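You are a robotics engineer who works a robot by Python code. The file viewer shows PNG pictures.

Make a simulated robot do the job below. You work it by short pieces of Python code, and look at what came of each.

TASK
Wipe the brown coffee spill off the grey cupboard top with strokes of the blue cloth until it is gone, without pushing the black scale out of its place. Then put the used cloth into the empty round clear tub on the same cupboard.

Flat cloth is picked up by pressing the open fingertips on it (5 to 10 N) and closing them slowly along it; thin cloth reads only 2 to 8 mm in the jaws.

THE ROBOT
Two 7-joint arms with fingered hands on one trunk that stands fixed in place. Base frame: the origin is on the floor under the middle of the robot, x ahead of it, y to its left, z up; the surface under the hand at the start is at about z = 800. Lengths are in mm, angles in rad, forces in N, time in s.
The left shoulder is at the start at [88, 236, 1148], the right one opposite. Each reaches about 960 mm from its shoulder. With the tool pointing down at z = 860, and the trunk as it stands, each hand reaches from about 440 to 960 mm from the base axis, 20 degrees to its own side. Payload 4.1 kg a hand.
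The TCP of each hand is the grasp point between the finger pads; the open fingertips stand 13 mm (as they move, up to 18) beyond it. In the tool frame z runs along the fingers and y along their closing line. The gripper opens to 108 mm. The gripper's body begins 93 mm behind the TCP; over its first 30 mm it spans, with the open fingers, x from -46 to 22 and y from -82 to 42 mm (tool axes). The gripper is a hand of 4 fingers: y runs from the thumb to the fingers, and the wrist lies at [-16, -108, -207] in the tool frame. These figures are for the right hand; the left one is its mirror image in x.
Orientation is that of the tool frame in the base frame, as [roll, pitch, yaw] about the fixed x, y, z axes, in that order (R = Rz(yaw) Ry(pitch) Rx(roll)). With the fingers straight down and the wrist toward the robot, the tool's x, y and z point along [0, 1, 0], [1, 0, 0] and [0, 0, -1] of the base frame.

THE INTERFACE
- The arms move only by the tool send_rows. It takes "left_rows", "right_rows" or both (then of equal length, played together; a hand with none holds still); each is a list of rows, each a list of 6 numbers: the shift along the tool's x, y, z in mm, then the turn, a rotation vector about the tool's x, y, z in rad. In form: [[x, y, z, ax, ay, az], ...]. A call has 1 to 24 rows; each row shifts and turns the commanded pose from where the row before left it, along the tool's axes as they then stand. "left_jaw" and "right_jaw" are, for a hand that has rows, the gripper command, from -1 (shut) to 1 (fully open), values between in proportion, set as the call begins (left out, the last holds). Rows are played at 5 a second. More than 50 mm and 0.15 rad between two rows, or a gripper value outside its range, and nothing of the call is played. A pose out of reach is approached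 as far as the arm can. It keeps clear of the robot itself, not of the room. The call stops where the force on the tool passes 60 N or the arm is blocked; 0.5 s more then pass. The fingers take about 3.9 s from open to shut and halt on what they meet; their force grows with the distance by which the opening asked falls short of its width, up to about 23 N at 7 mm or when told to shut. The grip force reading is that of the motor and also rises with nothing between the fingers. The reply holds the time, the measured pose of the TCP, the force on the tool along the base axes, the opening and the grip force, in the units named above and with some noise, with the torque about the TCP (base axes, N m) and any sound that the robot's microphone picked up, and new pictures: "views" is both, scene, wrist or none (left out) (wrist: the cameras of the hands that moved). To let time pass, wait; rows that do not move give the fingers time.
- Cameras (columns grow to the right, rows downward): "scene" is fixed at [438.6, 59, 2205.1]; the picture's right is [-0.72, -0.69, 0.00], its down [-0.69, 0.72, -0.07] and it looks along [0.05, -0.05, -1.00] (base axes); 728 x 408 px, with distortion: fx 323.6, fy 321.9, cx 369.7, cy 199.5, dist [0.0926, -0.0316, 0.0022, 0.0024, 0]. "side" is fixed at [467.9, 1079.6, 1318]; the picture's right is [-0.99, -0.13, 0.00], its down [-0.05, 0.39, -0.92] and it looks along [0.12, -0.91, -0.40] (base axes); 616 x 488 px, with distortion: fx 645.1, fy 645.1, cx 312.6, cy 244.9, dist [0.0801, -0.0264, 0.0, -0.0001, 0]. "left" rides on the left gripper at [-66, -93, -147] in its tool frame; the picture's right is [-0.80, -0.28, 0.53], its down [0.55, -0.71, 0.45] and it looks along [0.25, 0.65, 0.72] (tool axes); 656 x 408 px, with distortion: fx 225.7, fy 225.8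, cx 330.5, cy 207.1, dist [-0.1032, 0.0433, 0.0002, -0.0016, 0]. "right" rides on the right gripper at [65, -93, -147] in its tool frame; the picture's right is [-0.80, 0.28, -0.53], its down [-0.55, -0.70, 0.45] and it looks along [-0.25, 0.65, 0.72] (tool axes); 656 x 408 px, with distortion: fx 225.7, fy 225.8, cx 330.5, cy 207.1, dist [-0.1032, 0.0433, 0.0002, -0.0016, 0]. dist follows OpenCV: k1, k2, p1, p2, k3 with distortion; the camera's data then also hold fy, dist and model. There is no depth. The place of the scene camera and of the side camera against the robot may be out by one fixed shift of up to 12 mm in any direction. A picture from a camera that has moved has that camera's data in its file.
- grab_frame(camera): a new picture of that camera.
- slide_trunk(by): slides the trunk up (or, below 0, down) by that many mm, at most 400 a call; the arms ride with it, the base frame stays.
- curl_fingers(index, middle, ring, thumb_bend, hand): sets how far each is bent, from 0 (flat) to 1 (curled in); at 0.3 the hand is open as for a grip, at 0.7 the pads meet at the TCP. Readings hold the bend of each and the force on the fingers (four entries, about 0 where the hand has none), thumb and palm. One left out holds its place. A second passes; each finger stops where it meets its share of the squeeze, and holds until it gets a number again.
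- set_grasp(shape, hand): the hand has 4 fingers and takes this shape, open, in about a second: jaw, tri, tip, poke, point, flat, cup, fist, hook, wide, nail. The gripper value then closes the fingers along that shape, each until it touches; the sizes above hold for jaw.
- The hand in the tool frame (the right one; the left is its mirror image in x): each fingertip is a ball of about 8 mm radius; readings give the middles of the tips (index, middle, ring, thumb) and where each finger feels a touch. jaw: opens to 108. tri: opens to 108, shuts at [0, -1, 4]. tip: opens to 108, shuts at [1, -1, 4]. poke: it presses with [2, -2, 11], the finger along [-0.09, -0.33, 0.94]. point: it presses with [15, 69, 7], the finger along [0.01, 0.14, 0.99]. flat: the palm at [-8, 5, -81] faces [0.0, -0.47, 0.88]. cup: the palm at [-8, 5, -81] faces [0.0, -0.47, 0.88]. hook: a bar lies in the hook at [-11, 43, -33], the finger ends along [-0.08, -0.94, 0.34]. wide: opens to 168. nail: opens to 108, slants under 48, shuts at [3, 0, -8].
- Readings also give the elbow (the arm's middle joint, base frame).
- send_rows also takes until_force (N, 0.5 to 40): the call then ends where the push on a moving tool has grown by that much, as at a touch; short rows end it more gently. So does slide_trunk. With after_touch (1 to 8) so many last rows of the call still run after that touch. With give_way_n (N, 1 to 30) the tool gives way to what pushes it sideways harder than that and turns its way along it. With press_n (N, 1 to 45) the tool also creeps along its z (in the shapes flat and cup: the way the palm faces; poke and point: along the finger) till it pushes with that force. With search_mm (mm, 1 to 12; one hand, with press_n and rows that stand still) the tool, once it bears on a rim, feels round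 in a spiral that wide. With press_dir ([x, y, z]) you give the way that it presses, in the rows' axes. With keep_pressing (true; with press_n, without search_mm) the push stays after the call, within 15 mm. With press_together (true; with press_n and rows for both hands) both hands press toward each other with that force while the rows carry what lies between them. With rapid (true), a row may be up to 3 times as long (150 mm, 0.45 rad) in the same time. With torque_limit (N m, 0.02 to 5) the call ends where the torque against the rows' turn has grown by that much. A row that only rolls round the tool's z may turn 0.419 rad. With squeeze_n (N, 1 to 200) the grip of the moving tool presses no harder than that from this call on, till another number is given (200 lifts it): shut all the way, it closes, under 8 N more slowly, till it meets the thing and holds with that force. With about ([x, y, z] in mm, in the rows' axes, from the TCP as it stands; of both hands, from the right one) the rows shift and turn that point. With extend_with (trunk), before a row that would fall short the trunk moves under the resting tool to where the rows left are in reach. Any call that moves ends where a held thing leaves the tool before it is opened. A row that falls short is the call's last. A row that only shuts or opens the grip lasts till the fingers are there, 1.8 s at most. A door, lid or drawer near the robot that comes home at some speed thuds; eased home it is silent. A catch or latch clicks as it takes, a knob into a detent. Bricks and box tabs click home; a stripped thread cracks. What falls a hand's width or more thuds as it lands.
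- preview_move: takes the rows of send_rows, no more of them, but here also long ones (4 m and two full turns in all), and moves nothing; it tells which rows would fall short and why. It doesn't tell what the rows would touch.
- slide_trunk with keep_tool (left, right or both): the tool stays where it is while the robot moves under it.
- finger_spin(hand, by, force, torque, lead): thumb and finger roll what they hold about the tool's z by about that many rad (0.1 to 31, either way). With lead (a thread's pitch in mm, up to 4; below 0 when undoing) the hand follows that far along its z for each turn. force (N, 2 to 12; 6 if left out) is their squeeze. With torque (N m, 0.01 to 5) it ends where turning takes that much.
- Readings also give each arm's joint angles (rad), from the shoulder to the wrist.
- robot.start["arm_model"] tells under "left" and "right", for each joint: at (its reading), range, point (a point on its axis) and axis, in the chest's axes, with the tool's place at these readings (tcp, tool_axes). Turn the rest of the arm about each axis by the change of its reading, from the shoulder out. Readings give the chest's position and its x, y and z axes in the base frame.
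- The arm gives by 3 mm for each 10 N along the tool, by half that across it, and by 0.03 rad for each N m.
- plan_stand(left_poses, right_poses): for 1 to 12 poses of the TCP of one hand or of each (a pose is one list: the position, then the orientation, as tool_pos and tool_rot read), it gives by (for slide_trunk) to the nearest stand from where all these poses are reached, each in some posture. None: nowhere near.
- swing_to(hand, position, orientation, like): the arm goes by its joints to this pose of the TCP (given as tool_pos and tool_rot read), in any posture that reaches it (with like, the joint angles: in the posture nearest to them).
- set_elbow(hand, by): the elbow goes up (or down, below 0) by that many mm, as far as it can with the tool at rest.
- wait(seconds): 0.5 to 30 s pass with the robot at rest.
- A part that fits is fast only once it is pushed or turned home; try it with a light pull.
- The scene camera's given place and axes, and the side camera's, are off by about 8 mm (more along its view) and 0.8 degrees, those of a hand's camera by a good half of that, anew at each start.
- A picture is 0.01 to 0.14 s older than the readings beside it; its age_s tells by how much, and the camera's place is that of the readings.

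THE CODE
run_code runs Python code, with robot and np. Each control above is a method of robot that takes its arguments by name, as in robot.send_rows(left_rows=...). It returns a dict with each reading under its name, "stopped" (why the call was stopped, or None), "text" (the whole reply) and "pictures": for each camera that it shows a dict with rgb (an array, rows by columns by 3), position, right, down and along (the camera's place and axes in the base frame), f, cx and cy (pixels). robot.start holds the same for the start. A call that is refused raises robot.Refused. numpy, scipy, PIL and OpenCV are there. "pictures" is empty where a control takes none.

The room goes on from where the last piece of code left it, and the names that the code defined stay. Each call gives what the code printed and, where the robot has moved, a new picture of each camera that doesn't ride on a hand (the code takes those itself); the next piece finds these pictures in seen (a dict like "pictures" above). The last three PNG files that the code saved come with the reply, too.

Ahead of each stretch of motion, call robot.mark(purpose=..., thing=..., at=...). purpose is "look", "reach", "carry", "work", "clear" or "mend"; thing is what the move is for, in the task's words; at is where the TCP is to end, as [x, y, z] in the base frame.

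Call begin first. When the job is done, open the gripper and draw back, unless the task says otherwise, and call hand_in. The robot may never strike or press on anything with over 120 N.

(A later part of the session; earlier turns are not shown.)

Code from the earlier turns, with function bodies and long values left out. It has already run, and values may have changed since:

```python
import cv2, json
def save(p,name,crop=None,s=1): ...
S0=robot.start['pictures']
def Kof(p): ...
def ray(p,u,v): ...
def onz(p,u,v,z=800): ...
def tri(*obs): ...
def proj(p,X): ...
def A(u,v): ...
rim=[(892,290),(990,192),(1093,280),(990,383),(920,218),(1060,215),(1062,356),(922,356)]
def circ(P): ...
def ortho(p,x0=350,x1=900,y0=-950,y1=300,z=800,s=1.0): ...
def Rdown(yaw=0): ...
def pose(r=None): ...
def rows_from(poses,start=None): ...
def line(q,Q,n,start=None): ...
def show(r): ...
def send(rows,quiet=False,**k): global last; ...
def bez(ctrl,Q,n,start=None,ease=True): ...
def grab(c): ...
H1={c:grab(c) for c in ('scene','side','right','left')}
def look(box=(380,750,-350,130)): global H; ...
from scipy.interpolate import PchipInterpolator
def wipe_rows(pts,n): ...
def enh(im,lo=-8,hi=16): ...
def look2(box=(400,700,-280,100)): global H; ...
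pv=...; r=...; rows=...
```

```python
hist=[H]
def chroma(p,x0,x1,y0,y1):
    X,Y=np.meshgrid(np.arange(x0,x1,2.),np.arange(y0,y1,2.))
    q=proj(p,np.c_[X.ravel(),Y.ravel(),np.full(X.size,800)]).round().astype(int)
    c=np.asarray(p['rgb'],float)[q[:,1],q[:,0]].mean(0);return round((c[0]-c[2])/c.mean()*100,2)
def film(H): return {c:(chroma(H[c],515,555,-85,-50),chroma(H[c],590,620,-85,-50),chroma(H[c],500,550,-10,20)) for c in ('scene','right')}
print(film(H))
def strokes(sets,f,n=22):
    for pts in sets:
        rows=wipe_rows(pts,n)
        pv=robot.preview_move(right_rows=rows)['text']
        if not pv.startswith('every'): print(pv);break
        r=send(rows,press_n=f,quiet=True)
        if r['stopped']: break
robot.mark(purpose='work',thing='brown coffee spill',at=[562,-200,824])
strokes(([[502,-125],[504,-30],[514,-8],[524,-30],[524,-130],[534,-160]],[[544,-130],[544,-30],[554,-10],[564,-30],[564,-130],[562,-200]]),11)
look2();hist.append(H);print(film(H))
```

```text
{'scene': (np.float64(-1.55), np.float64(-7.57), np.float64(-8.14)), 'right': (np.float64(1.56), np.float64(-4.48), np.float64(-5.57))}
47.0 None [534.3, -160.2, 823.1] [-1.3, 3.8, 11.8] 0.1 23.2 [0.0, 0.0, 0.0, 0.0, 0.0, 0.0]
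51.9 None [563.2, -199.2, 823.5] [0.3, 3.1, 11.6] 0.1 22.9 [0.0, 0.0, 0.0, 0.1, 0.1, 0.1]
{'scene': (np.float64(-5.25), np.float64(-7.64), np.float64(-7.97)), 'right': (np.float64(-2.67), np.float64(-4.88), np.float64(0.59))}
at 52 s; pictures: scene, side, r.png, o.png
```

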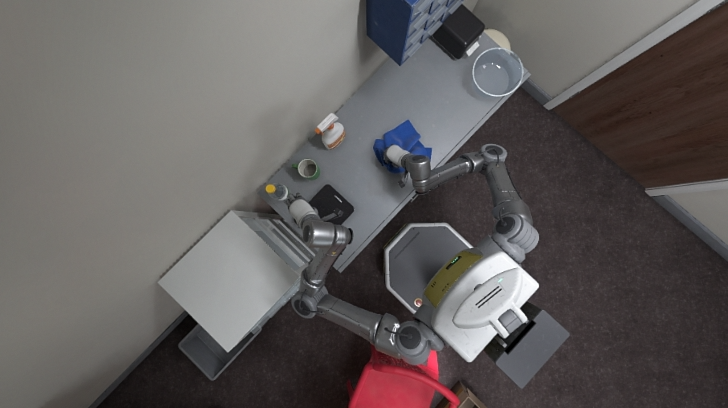

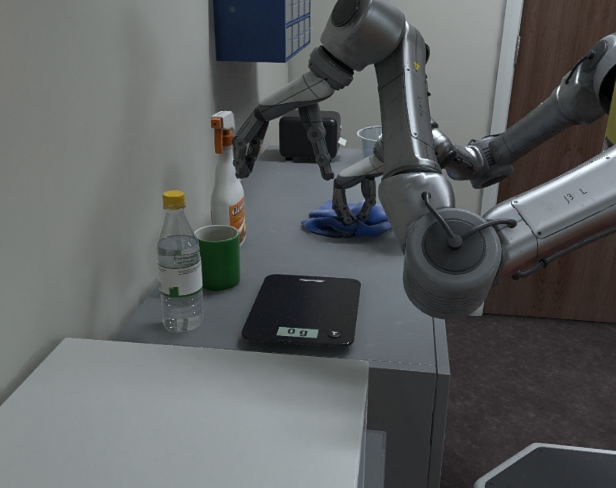

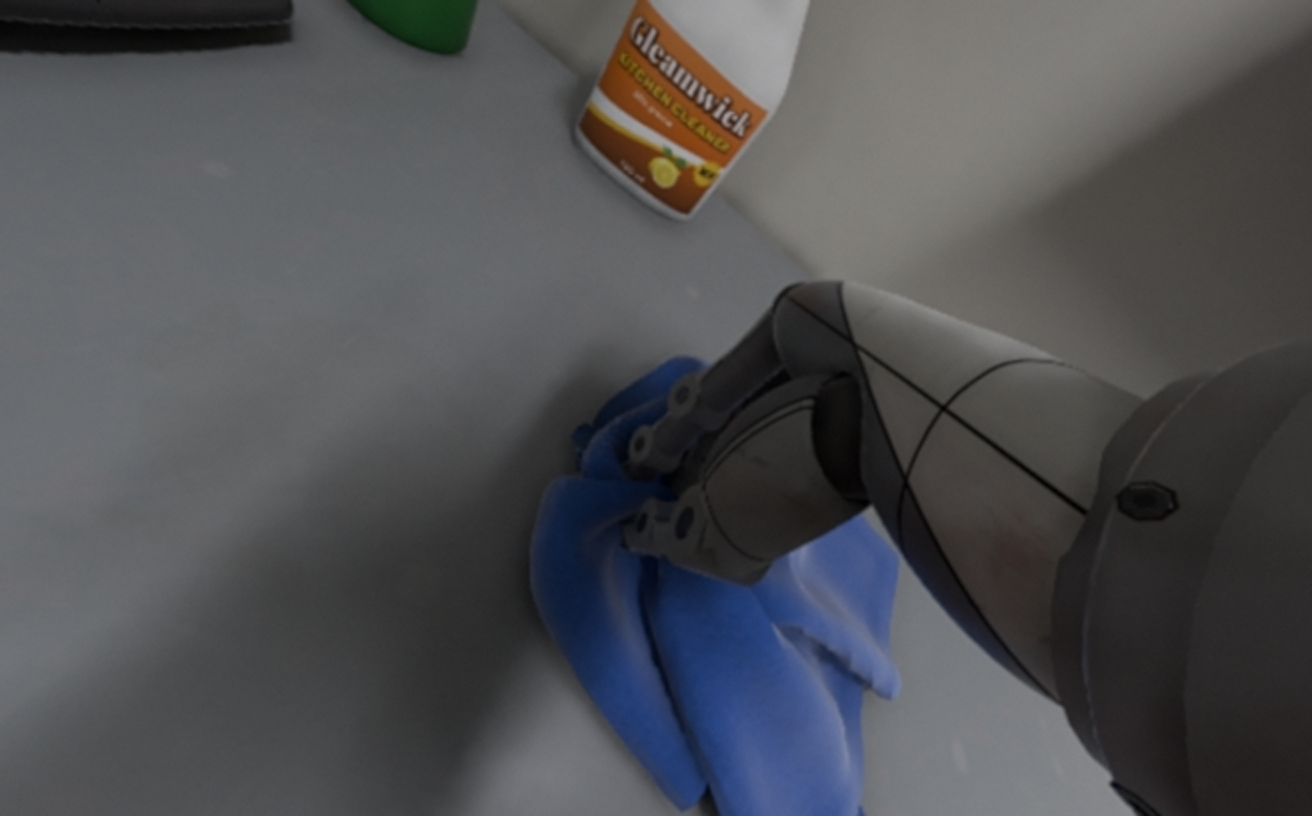

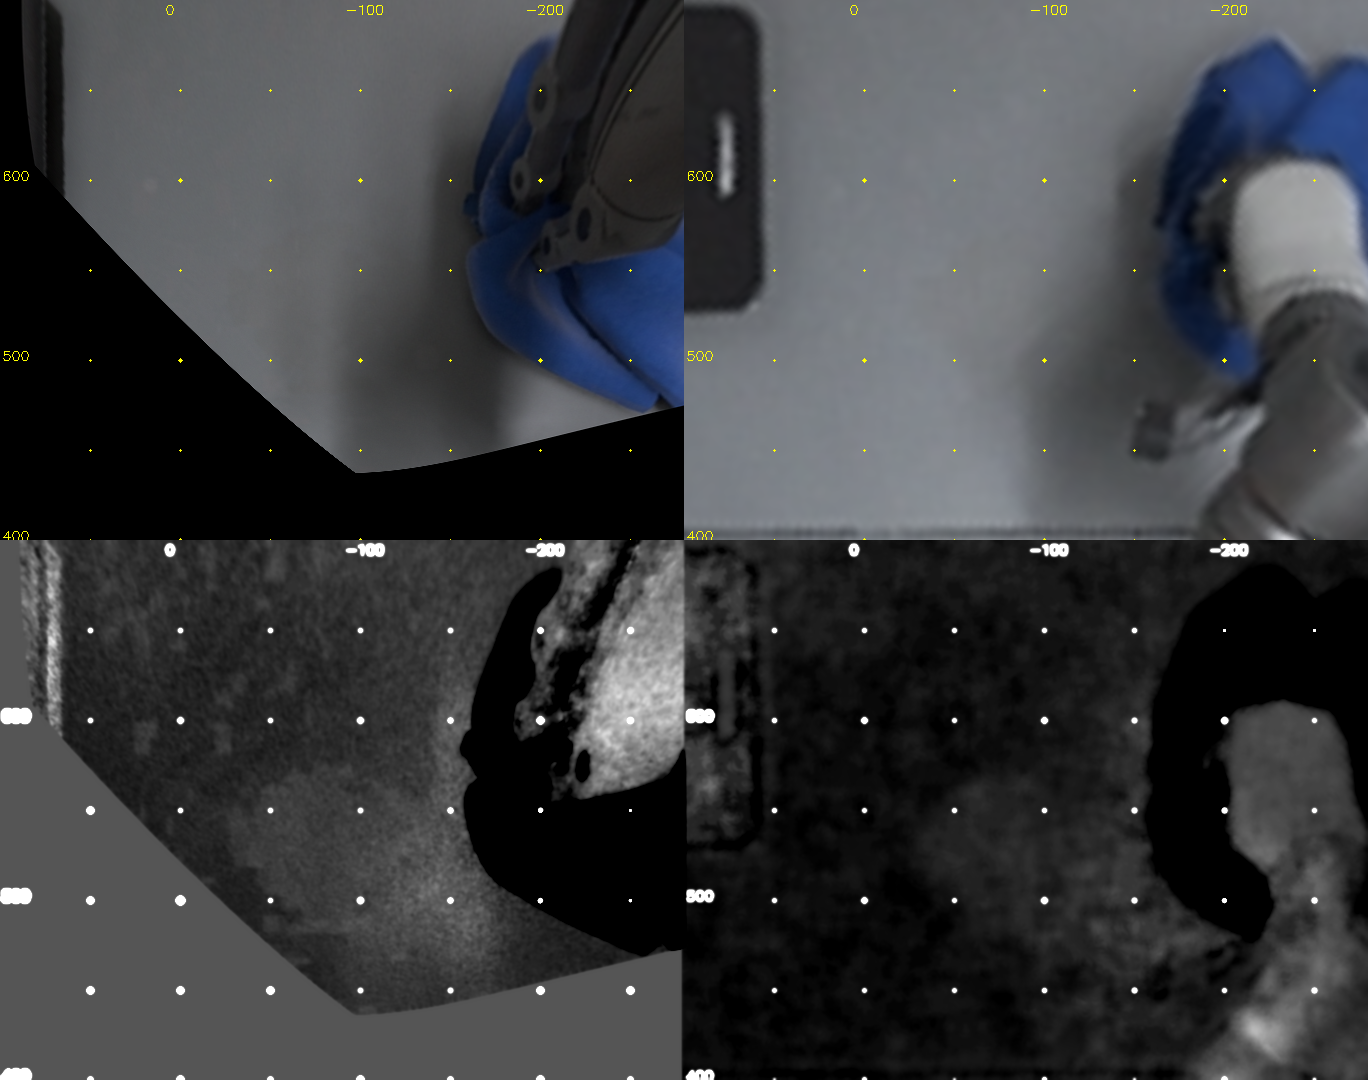

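```python
robot.mark(purpose='work',thing='brown coffee spill',at=[520,-200,824])
strokes(([[556,-130],[556,-30],[546,-10],[536,-30],[534,-130],[515,-155]],[[497,-125],[497,-35],[508,-12],[519,-35],[519,-130],[520,-200]]),11)
look2();hist.append(H);print(film(H))
```

```text
56.8 None [515.2, -155.0, 823.8] [3.7, 2.8, 11.0] 0.1 22.1 [0.1, 0.1, 0.0, 0.0, 0.1, 0.0]
61.7 None [519.2, -200.3, 823.4] [0.3, 5.3, 10.8] 0.1 22.7 [0.0, 0.0, 0.0, 0.0, 0.0, 0.0]
{'scene': (np.float64(-5.63), np.float64(-7.59), np.float64(-7.95)), 'right': (np.float64(-2.82), np.float64(-4.97), np.float64(-5.61))}
at 62 s; pictures: scene, side, r.png, o.png
```

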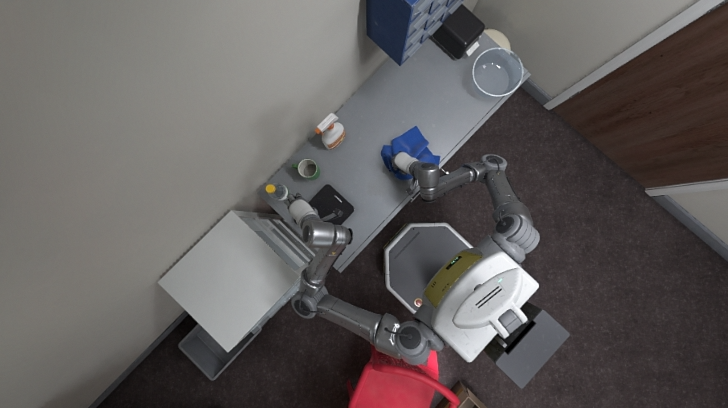

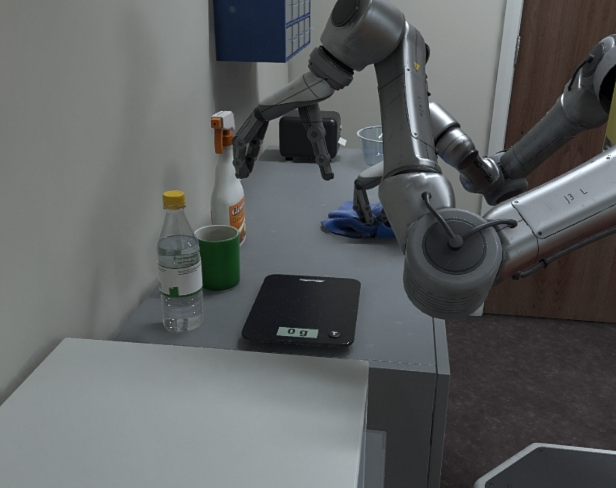

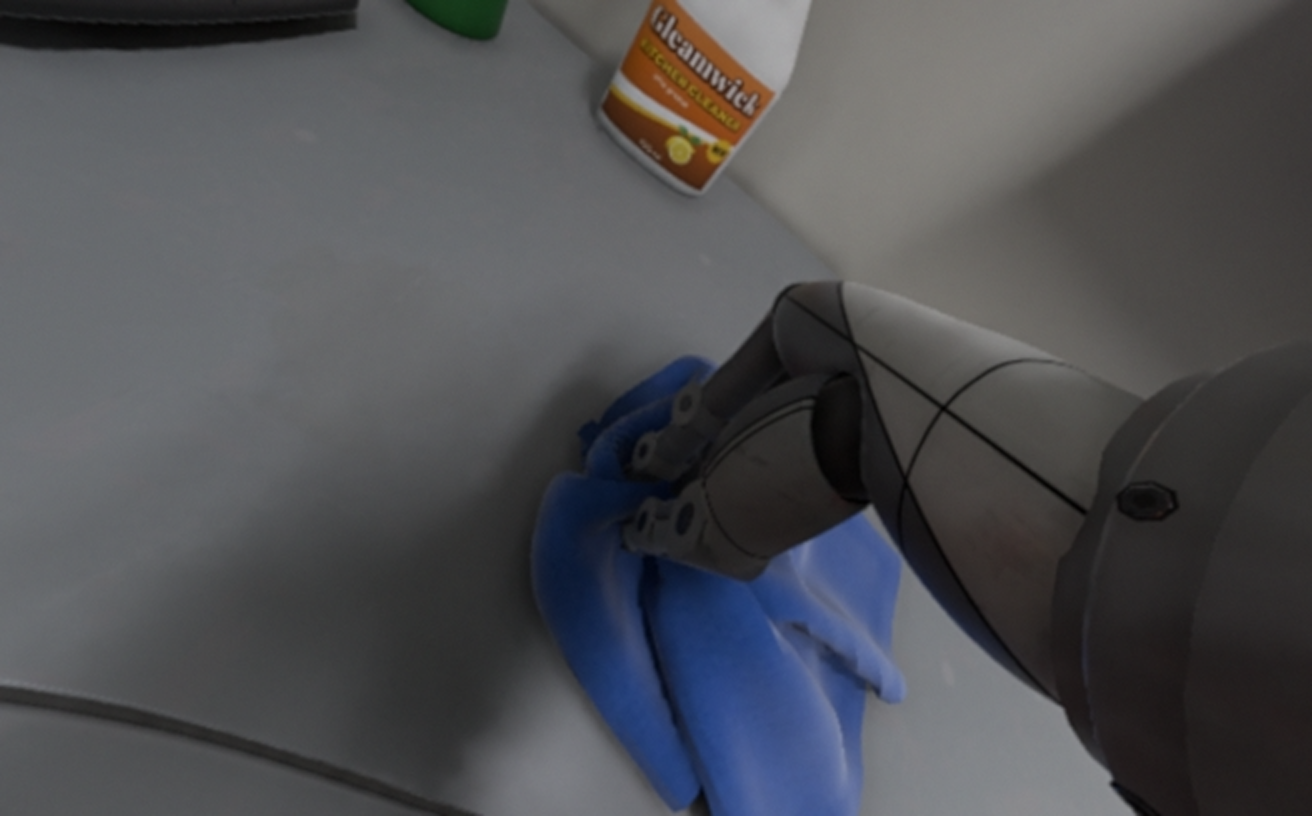

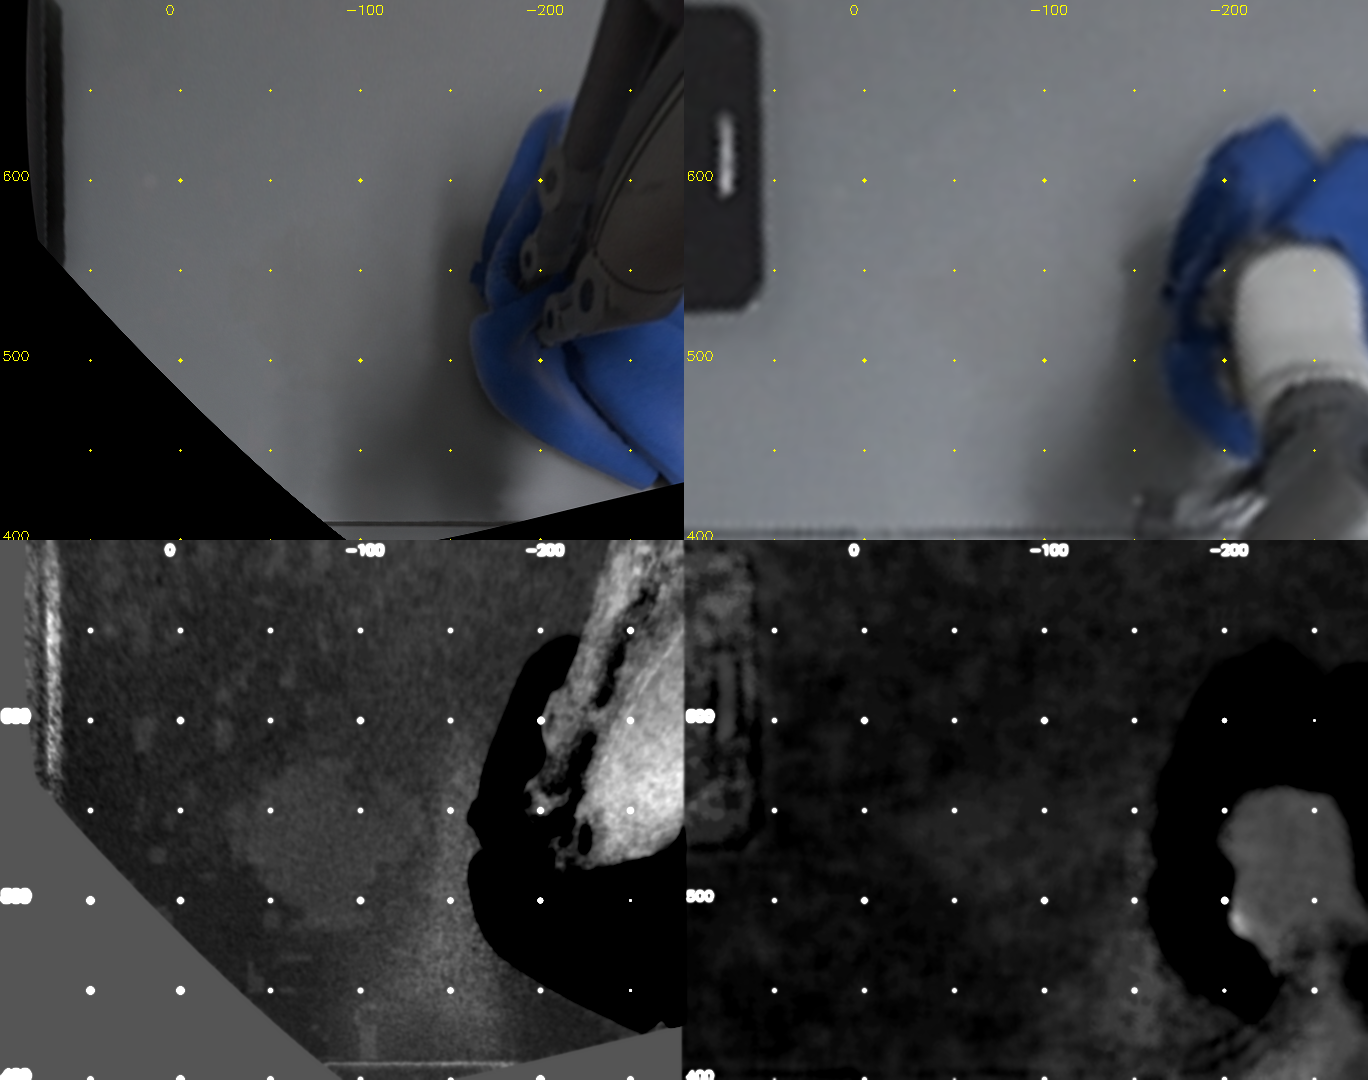

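```python
def avg(c,n=6):
    ps=[grab(c) for _ in range(n)];p=dict(ps[-1]);p['rgb']=np.mean([q['rgb'].astype('f4') for q in ps],0);return p
def col(p,x0,x1,y0,y1):
    X,Y=np.meshgrid(np.arange(x0,x1,2.),np.arange(y0,y1,2.))
    q=proj(p,np.c_[X.ravel(),Y.ravel(),np.full(X.size,800)]).round().astype(int)
    return np.asarray(p['rgb'],float)[q[:,1],q[:,0]].mean(0)
Ra=avg('right');La=avg('left',3)
for h in [S0,H1]+hist: print(col(h['scene'],515,555,-85,-55),col(h['scene'],590,620,-85,-55),col(h['right'],515,555,-85,-55),col(h['right'],590,620,-85,-55))
print(chroma(Ra,515,555,-85,-50),chroma(Ra,590,620,-85,-50))
def stretch(im,crop,s):
    f=im[crop[1]:crop[3],crop[0]:crop[2]].astype('f4')
    d=cv2.GaussianBlur((f[...,0]-f[...,2])/(f.mean(2)+1)*100,(0,0),.8);m=np.median(d)
    a=np.clip((d-m)*25+110,0,255)
    g=f.mean(2);b=np.clip((g/cv2.GaussianBlur(g,(0,0),12)-1)*2000+128,0,255)
    return cv2.resize(np.hstack([a,b]),None,fx=s,fy=s,interpolation=cv2.INTER_LINEAR).astype('u1')
save(stretch(Ra['rgb'],(60,60,290,290),3),'e.png')
save(La['rgb'],'l.png',(500,180,656,380),5)
```

```text
[65.1 41.7 17.8] [121.3 125.1 130.9] [57.8 35.1 13.8] [113.5 115.7 119.2]
[66.1 42.3 18.1] [123.3 126.8 133. ] [57.  34.2 12.9] [113.6 115.9 119.3]
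[116.2 117.4 118. ] [122.5 126.4 132. ] [100.1  99.5  98.5] [109.5 111.5 114.4]
[122.5 125.3 129. ] [121.  124.9 130.5] [ 99.  100.  101.7] [100.3 102.4 105.3]
[125.1 128.  132.3] [123.3 127.2 133.1] [102.  103.1 104.9] [104.7 106.8 109.9]
-2.78 -4.98
at 62 s; pictures: e.png, l.png
```

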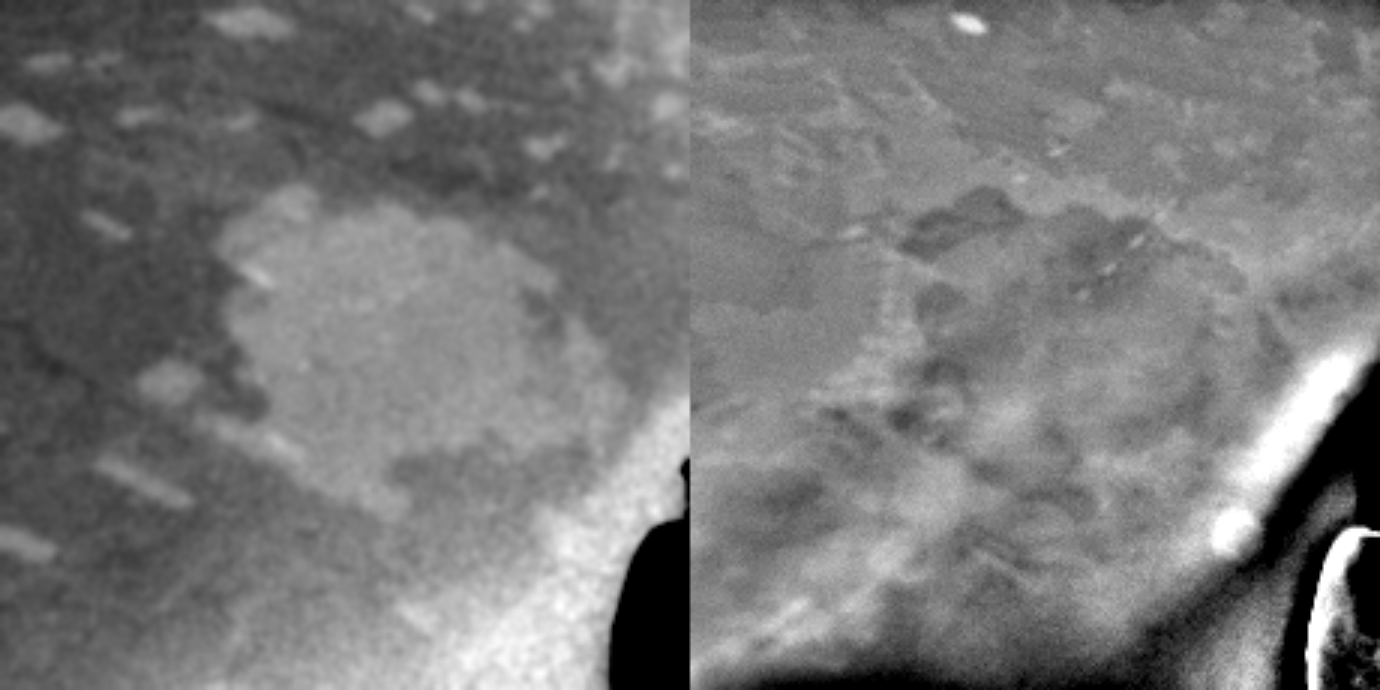

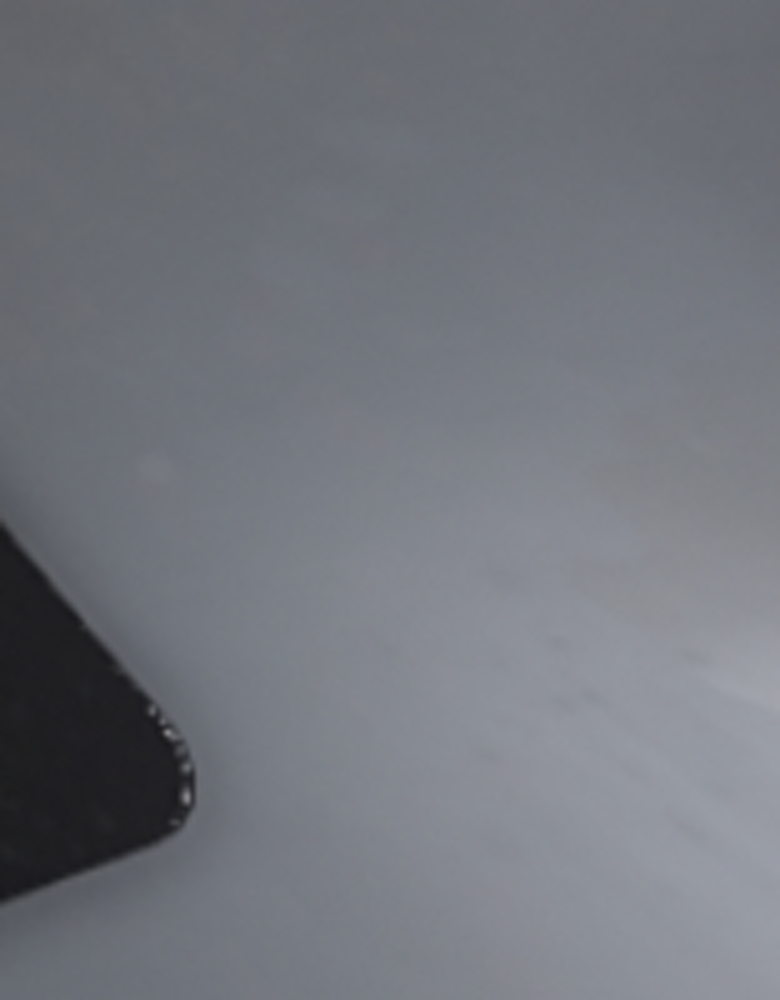

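```python
last=robot.wait(seconds=15);print(last['right_tool_pos'],last['right_ft_force'])
Rb=avg('right',4)
print(chroma(Rb,515,555,-85,-50),chroma(Rb,590,620,-85,-50))
save(stretch(Rb['rgb'],(60,60,290,290),3),'e.png')
sa=avg('side',4)
save(np.clip(sa['rgb']*1.5,0,255),'b.png',(290,170,420,290),8)
```

```text
[519.1, -200.3, 823.5] [-0.5, 4.4, 12.0]
-4.66 -5.0
at 77 s; pictures: scene, side, e.png, b.png
```

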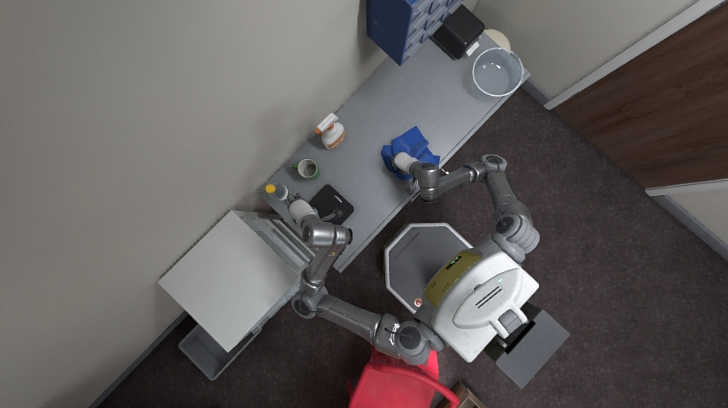

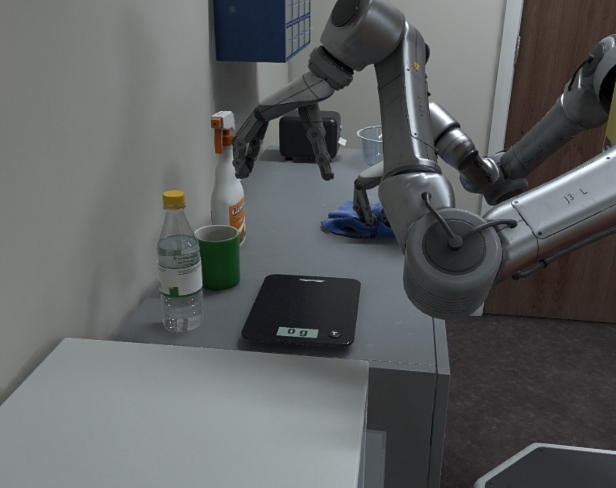

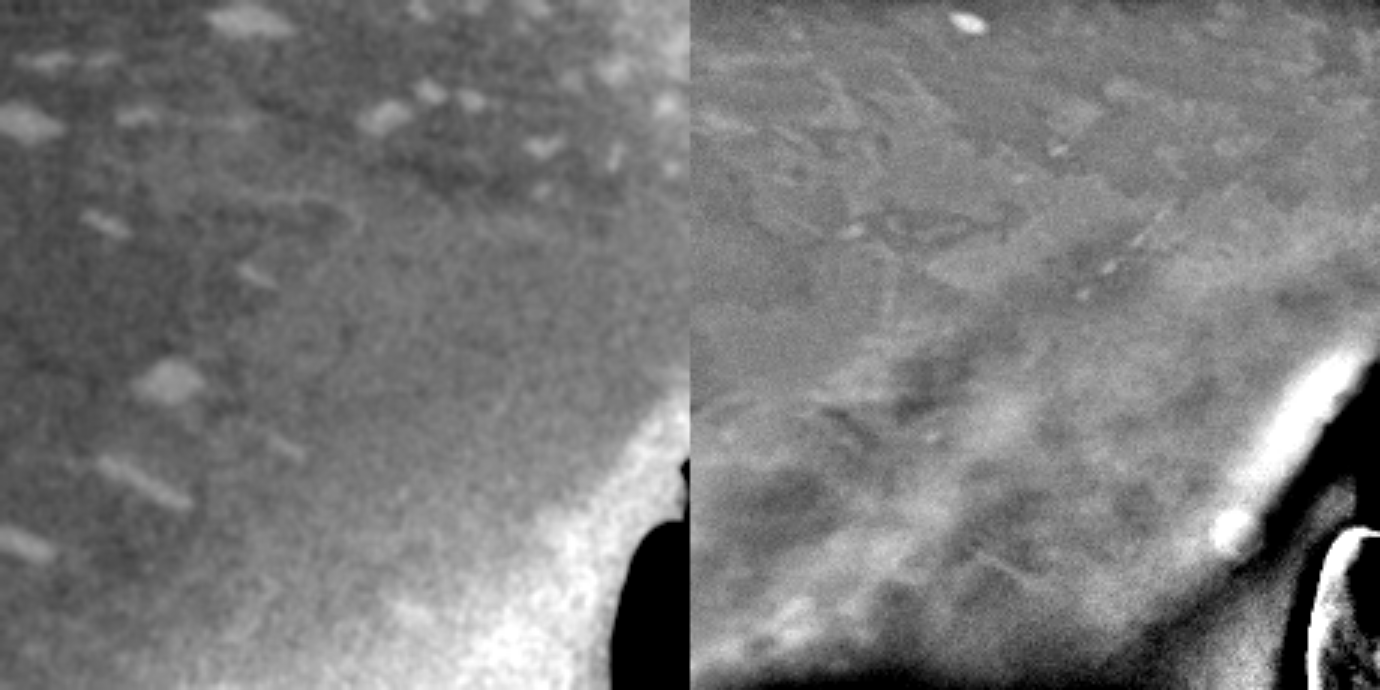

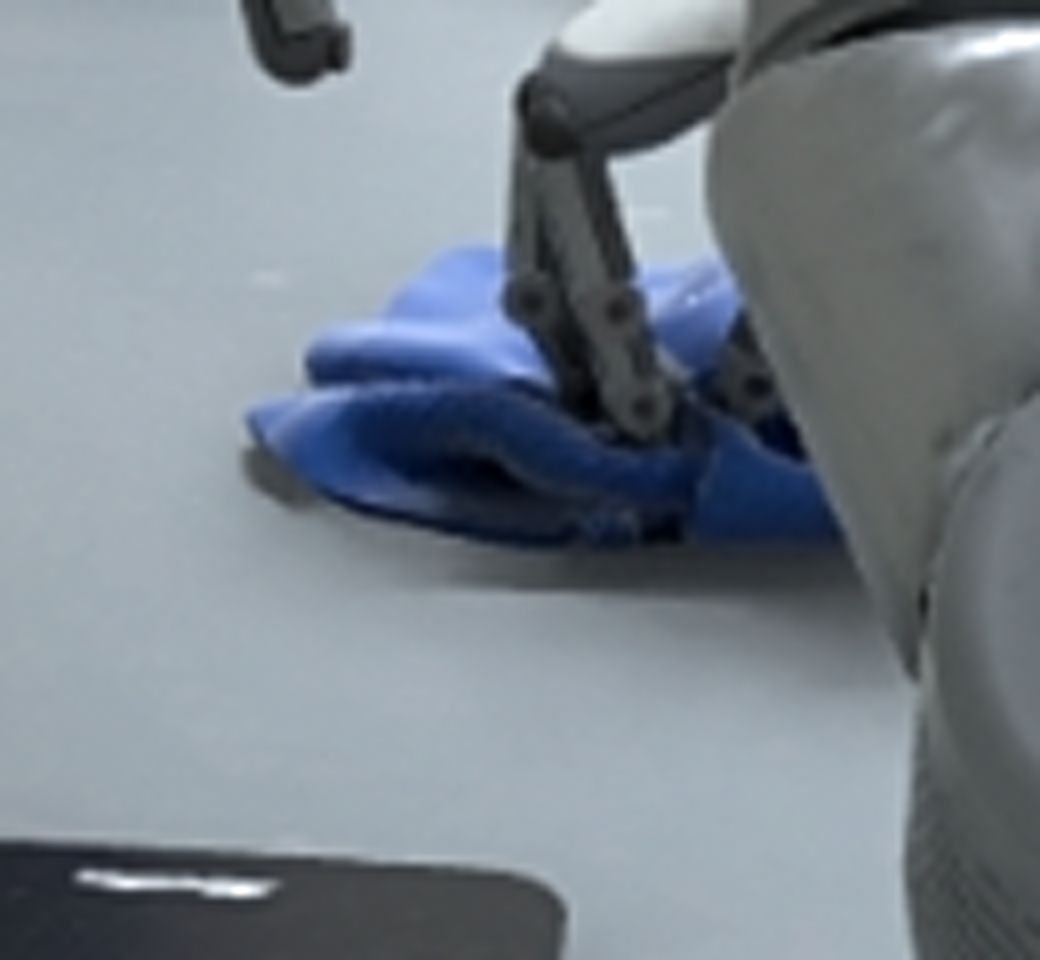

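```python
P=bez([[560,-230,980],[590,-370,1100],[550,-540,1105]],Rdown(-0.25),20)
rows=rows_from(P)
print(np.linalg.norm(np.array(rows)[:,:3],axis=1).max())
pv=robot.preview_move(right_rows=rows)['text'];print(pv)
if pv.startswith('every'):
    robot.mark(purpose='carry',thing='used blue cloth to the round clear tub',at=[550,-540,1105])
    r=send(rows)
    H={c:grab(c) for c in ('scene','side','right')}
    save(H['right'],'r.png',s=2)
    save(H['side'],'b.png',(270,30,450,230),5)
    save(H['scene'],'a.png',(350,20,550,220),5)
```

```text
37.745626399299304
every row is in reach
right fingertips at the last pose, as now bent (base frame): [[554.0, -532.0, 1097.0], [551.0, -555.0, 1097.0], [542.0, -567.0, 1102.0], [534.0, -537.0, 1098.0]]
t 82.0 stop None
   right_tool_pos: [549.9, -540.1, 1103.1]
   right_tool_rot: [3.141, 0.003, 1.321]
   right_ft_force: [-0.7, 0.4, -0.3]
   right_wrist_torque: [-0.01, 0.01, 0.06]
   right_finger_gap: 0.1
   right_finger_force: 23.0
   right_shape: jaw
   right_bend: [0.68, 0.7, 0.72, 0.68]
   right_finger forces: [0.1, 0.0, 0.0, 0.1, 0.0, 0.1]
   right_fingertips: [[10.7, 4.0, 5.7], [-12.3, 5.9, 4.9], [-26.7, -0.5, 0.0], [-0.3, -14.8, 4.0]]
   right_joint angles: [0.36, 1.515, 0.129, 2.025, 1.278, -1.553, 0.754]
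   right_elbow: [151.3, -613.5, 1138.8]
   right joints allow a turn about the tool's z of: [2.618, -1.92]
at 82 s; pictures: scene, side, r.png, b.png, a.png
```

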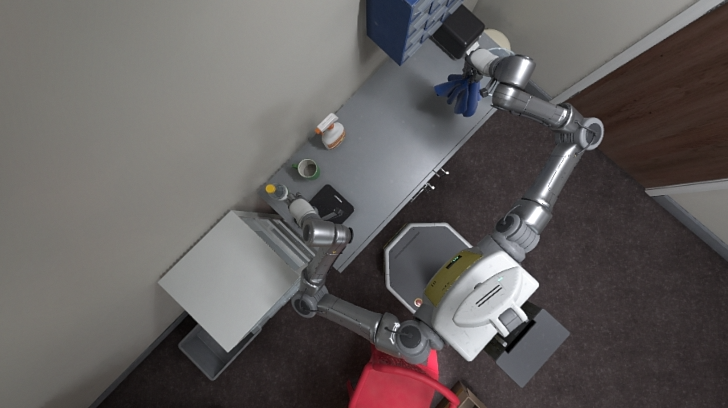

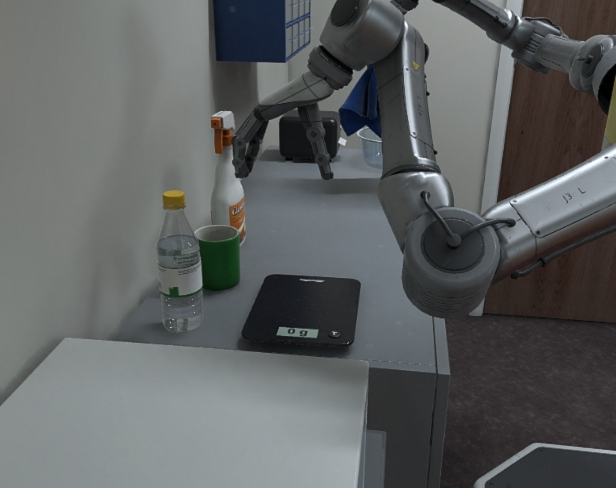

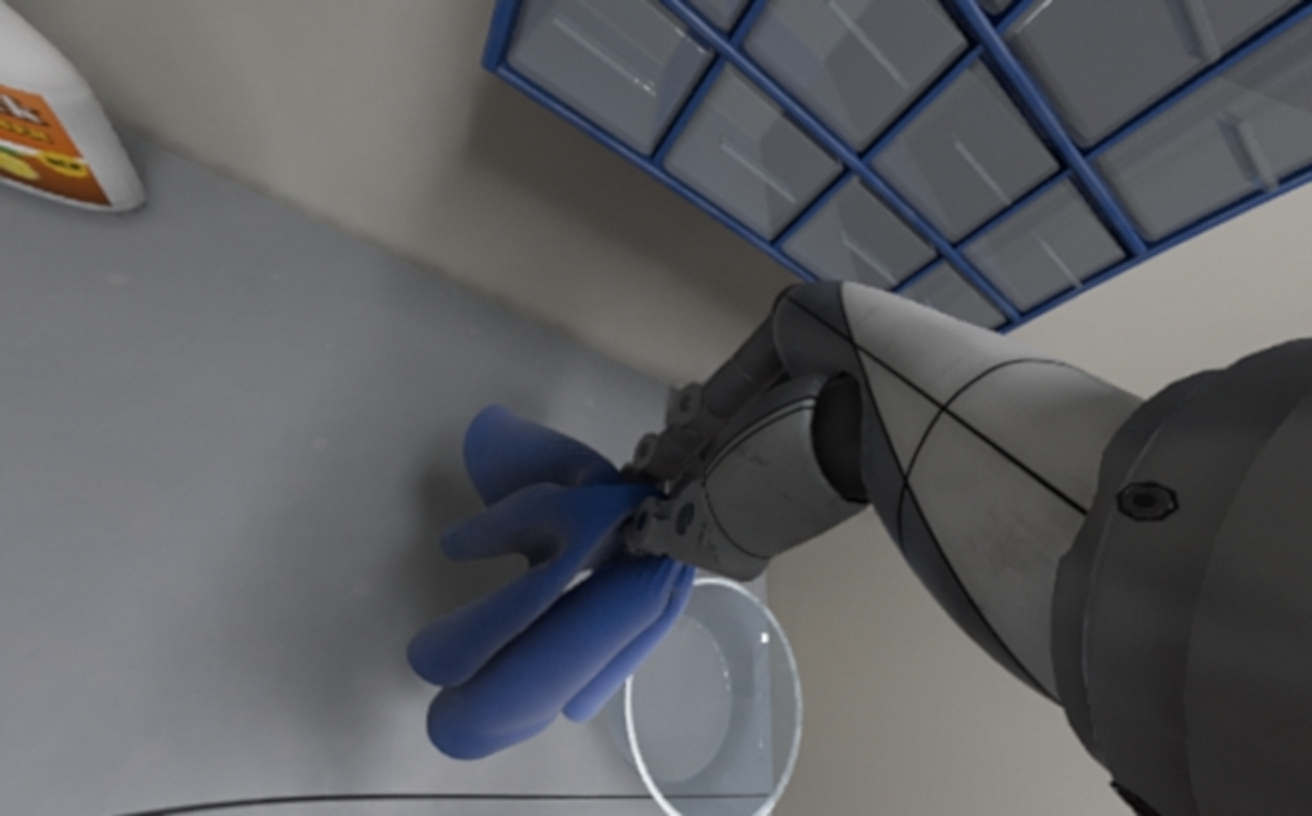

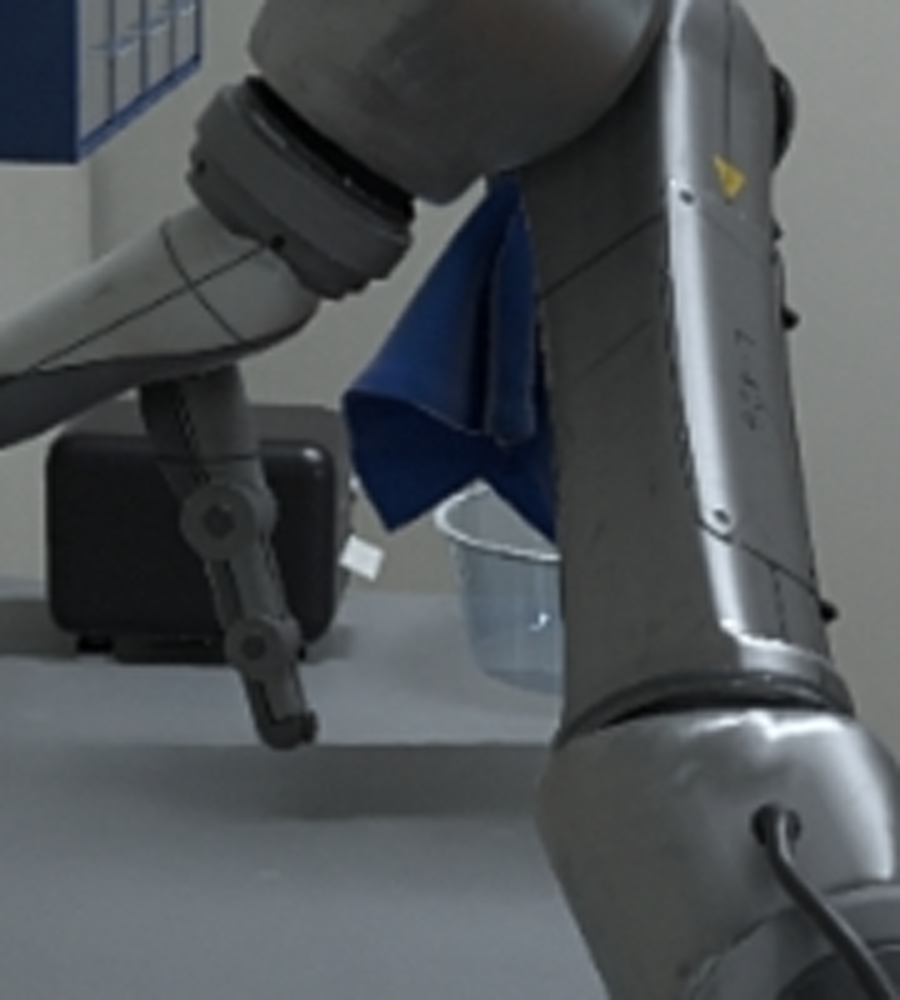

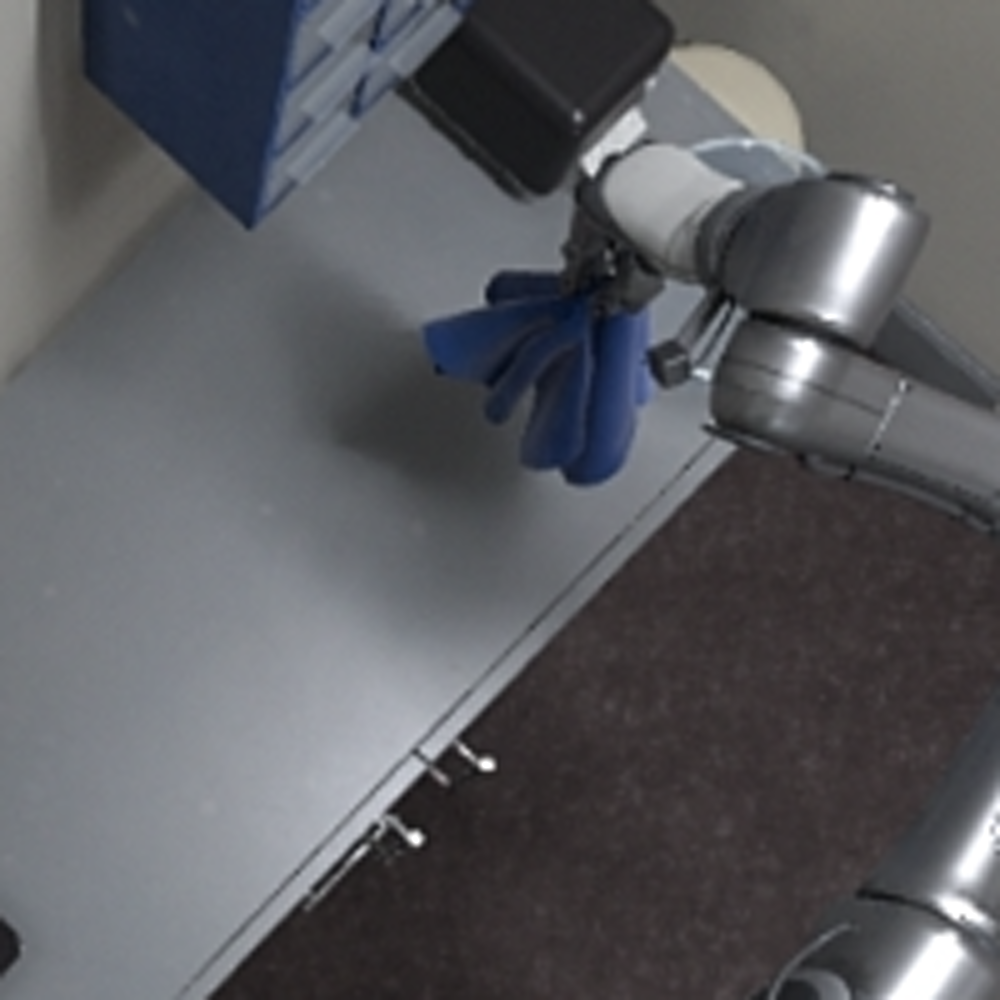

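```python
def a5(u,v): return (H['scene'],350+(u+.5)/5-.5,20+(v+.5)/5-.5)
def b5(u,v): return (H['side'],270+(u+.5)/5-.5,30+(v+.5)/5-.5)
def r2(u,v): return (H['right'],(u+.5)/2-.5,(v+.5)/2-.5)
p0=pose()[0]
print('tcp in scene',(proj(H['scene'],p0)[0]-[350,20])*5,'side',(proj(H['side'],p0)[0]-[270,30])*5)
for n,o in dict(far=(a5(424,328),b5(345,395),r2(492,405)),farcorner=(a5(438,373),b5(392,530)),l2=(a5(493,422),b5(505,443),r2(442,548)),l3=(a5(535,468),r2(410,660)),l4=(a5(590,485),r2(445,750)),l5=(a5(643,400),r2(572,720))).items():
    X,e=tri(*o);print(n,X-p0,e)
for z in (930,960):print('back lobe',onz(*a5(488,290),z)-p0)
rr=[(712,580),(760,600),(790,655),(800,715),(790,772),(765,812),(672,812),(640,765),(628,700)]
for z in (860,870,880,890):
    print(z,circ([onz(*r2(*uv),z) for uv in rr]),circ([onz(*A(*uv),z) for uv in rim]))
print('bottom',circ([onz(*r2(*uv),803) for uv in [(690,617),(720,650),(731,700),(718,755),(680,781)]]))
print('edge',onz(*r2(400,795)),onz(*r2(770,795)),onz(*r2(767,600)))
```

```text
tcp in scene [584.6 281.8] side [494.9 149.9]
far [ 72.9  60.  -99.9] [6.9 9.2 8.1]
farcorner [  48.5   36.9 -176.1] [5.1 5.1]
l2 [  -8.5   61.7 -124.4] [2.9 4.1 5.6]
l3 [ -58.3   60.7 -130.4] [0.8 0.8]
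l4 [ -97.4   25.6 -165.9] [0.7 0.7]
l5 [ -79.2  -31.3 -127.8] [1.8 1.8]
back lobe [  70.9  -37.6 -173.1]
back lobe [  66.6  -22.6 -143.1]
860 (array([ 503. , -771.9]), np.float64(106.19371106102334)) (array([ 496.7, -773.3]), np.float64(102.7491098850912))
870 (array([ 502.3, -763.8]), np.float64(103.47219104408158)) (array([ 496.2, -767.1]), np.float64(101.98523277643567))
880 (array([ 501.7, -755.6]), np.float64(100.7506710271405)) (array([ 495.8, -760.9]), np.float64(101.22135566778782))
890 (array([ 501.1, -747.5]), np.float64(98.02915101020194)) (array([ 495.4, -754.7]), np.float64(100.45747855913392))
bottom (array([ 500.6, -751.6]), np.float64(78.73927187999034))
edge [ 412.5 -519.   800. ] [ 411.8 -886.7  800. ] [ 618.8 -893.1  800. ]
at 82 s; pictures: none, as the robot has not moved
```

```python
P=bez([[520,-690,1112],[505,-772,1118],[505,-771,1100],[505,-770,1025]],Rdown(-0.25),18)
rows=rows_from(P)
print(np.array([p for p,_ in P]))
pv=robot.preview_move(right_rows=rows)['text'];print(pv)
def look3():
    global H
    H={c:grab(c) for c in ('scene','side','right')}
    save(H['right'],'r.png',(130,140,480,408),3.5)
    save(H['side'],'b.png',(310,60,410,190),7)
    save(H['scene'],'a.png',(440,10,560,130),8)
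if pv.startswith('every'):
    robot.mark(purpose='carry',thing='used blue cloth into the round clear tub',at=[505,-770,1025])
    r=send(rows)
    look3()
```

```text
[[ 549.5 -542.3 1103.2]
 [ 548.1 -548.9 1103.6]
 [ 546.  -559.6 1104.3]
 [ 543.1 -574.2 1105.1]
 [ 539.6 -592.1 1106.2]
 [ 535.5 -613.  1107.3]
 [ 531.  -636.  1108.5]
 [ 526.2 -660.6 1109.5]
 [ 521.3 -685.9 1109.8]
 [ 516.4 -711.3 1109. ]
 [ 511.8 -735.6 1105.5]
 [ 507.8 -756.4 1095.8]
 [ 505.7 -767.  1077.9]
 [ 505.1 -769.7 1059.8]
 [ 505.  -770.2 1044.9]
 [ 505.  -770.1 1034. ]
 [ 505.  -770.  1027.3]
 [ 505.  -770.  1025. ]]
every row is in reach
right fingertips at the last pose, as now bent (base frame): [[509.0, -762.0, 1019.0], [506.0, -785.0, 1019.0], [496.0, -797.0, 1024.0], [489.0, -767.0, 1020.0]]
t 87.0 stop None
   right_tool_pos: [503.1, -770.3, 1024.2]
   right_tool_rot: [3.141, 0.003, 1.321]
   right_ft_force: [0.5, 0.3, 0.4]
   right_wrist_torque: [0.02, 0.02, 0.1]
   right_finger_gap: 0.1
   right_finger_force: 23.1
   right_shape: jaw
   right_bend: [0.68, 0.7, 0.72, 0.68]
   right_finger forces: [0.0, 0.1, 0.0, 0.1, 0.0, 0.0]
   right_fingertips: [[10.7, 4.0, 5.7], [-12.3, 5.9, 4.9], [-26.7, -0.5, 0.0], [-0.3, -14.8, 4.0]]
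   right_joint angles: [0.082, 1.393, 0.428, 1.487, 1.26, -1.403, 0.087]
   right_elbow: [114.8, -615.0, 1087.3]
   right joints allow a turn about the tool's z of: [2.618, -1.047]
at 87 s; pictures: scene, side, r.png, b.png, a.png
```

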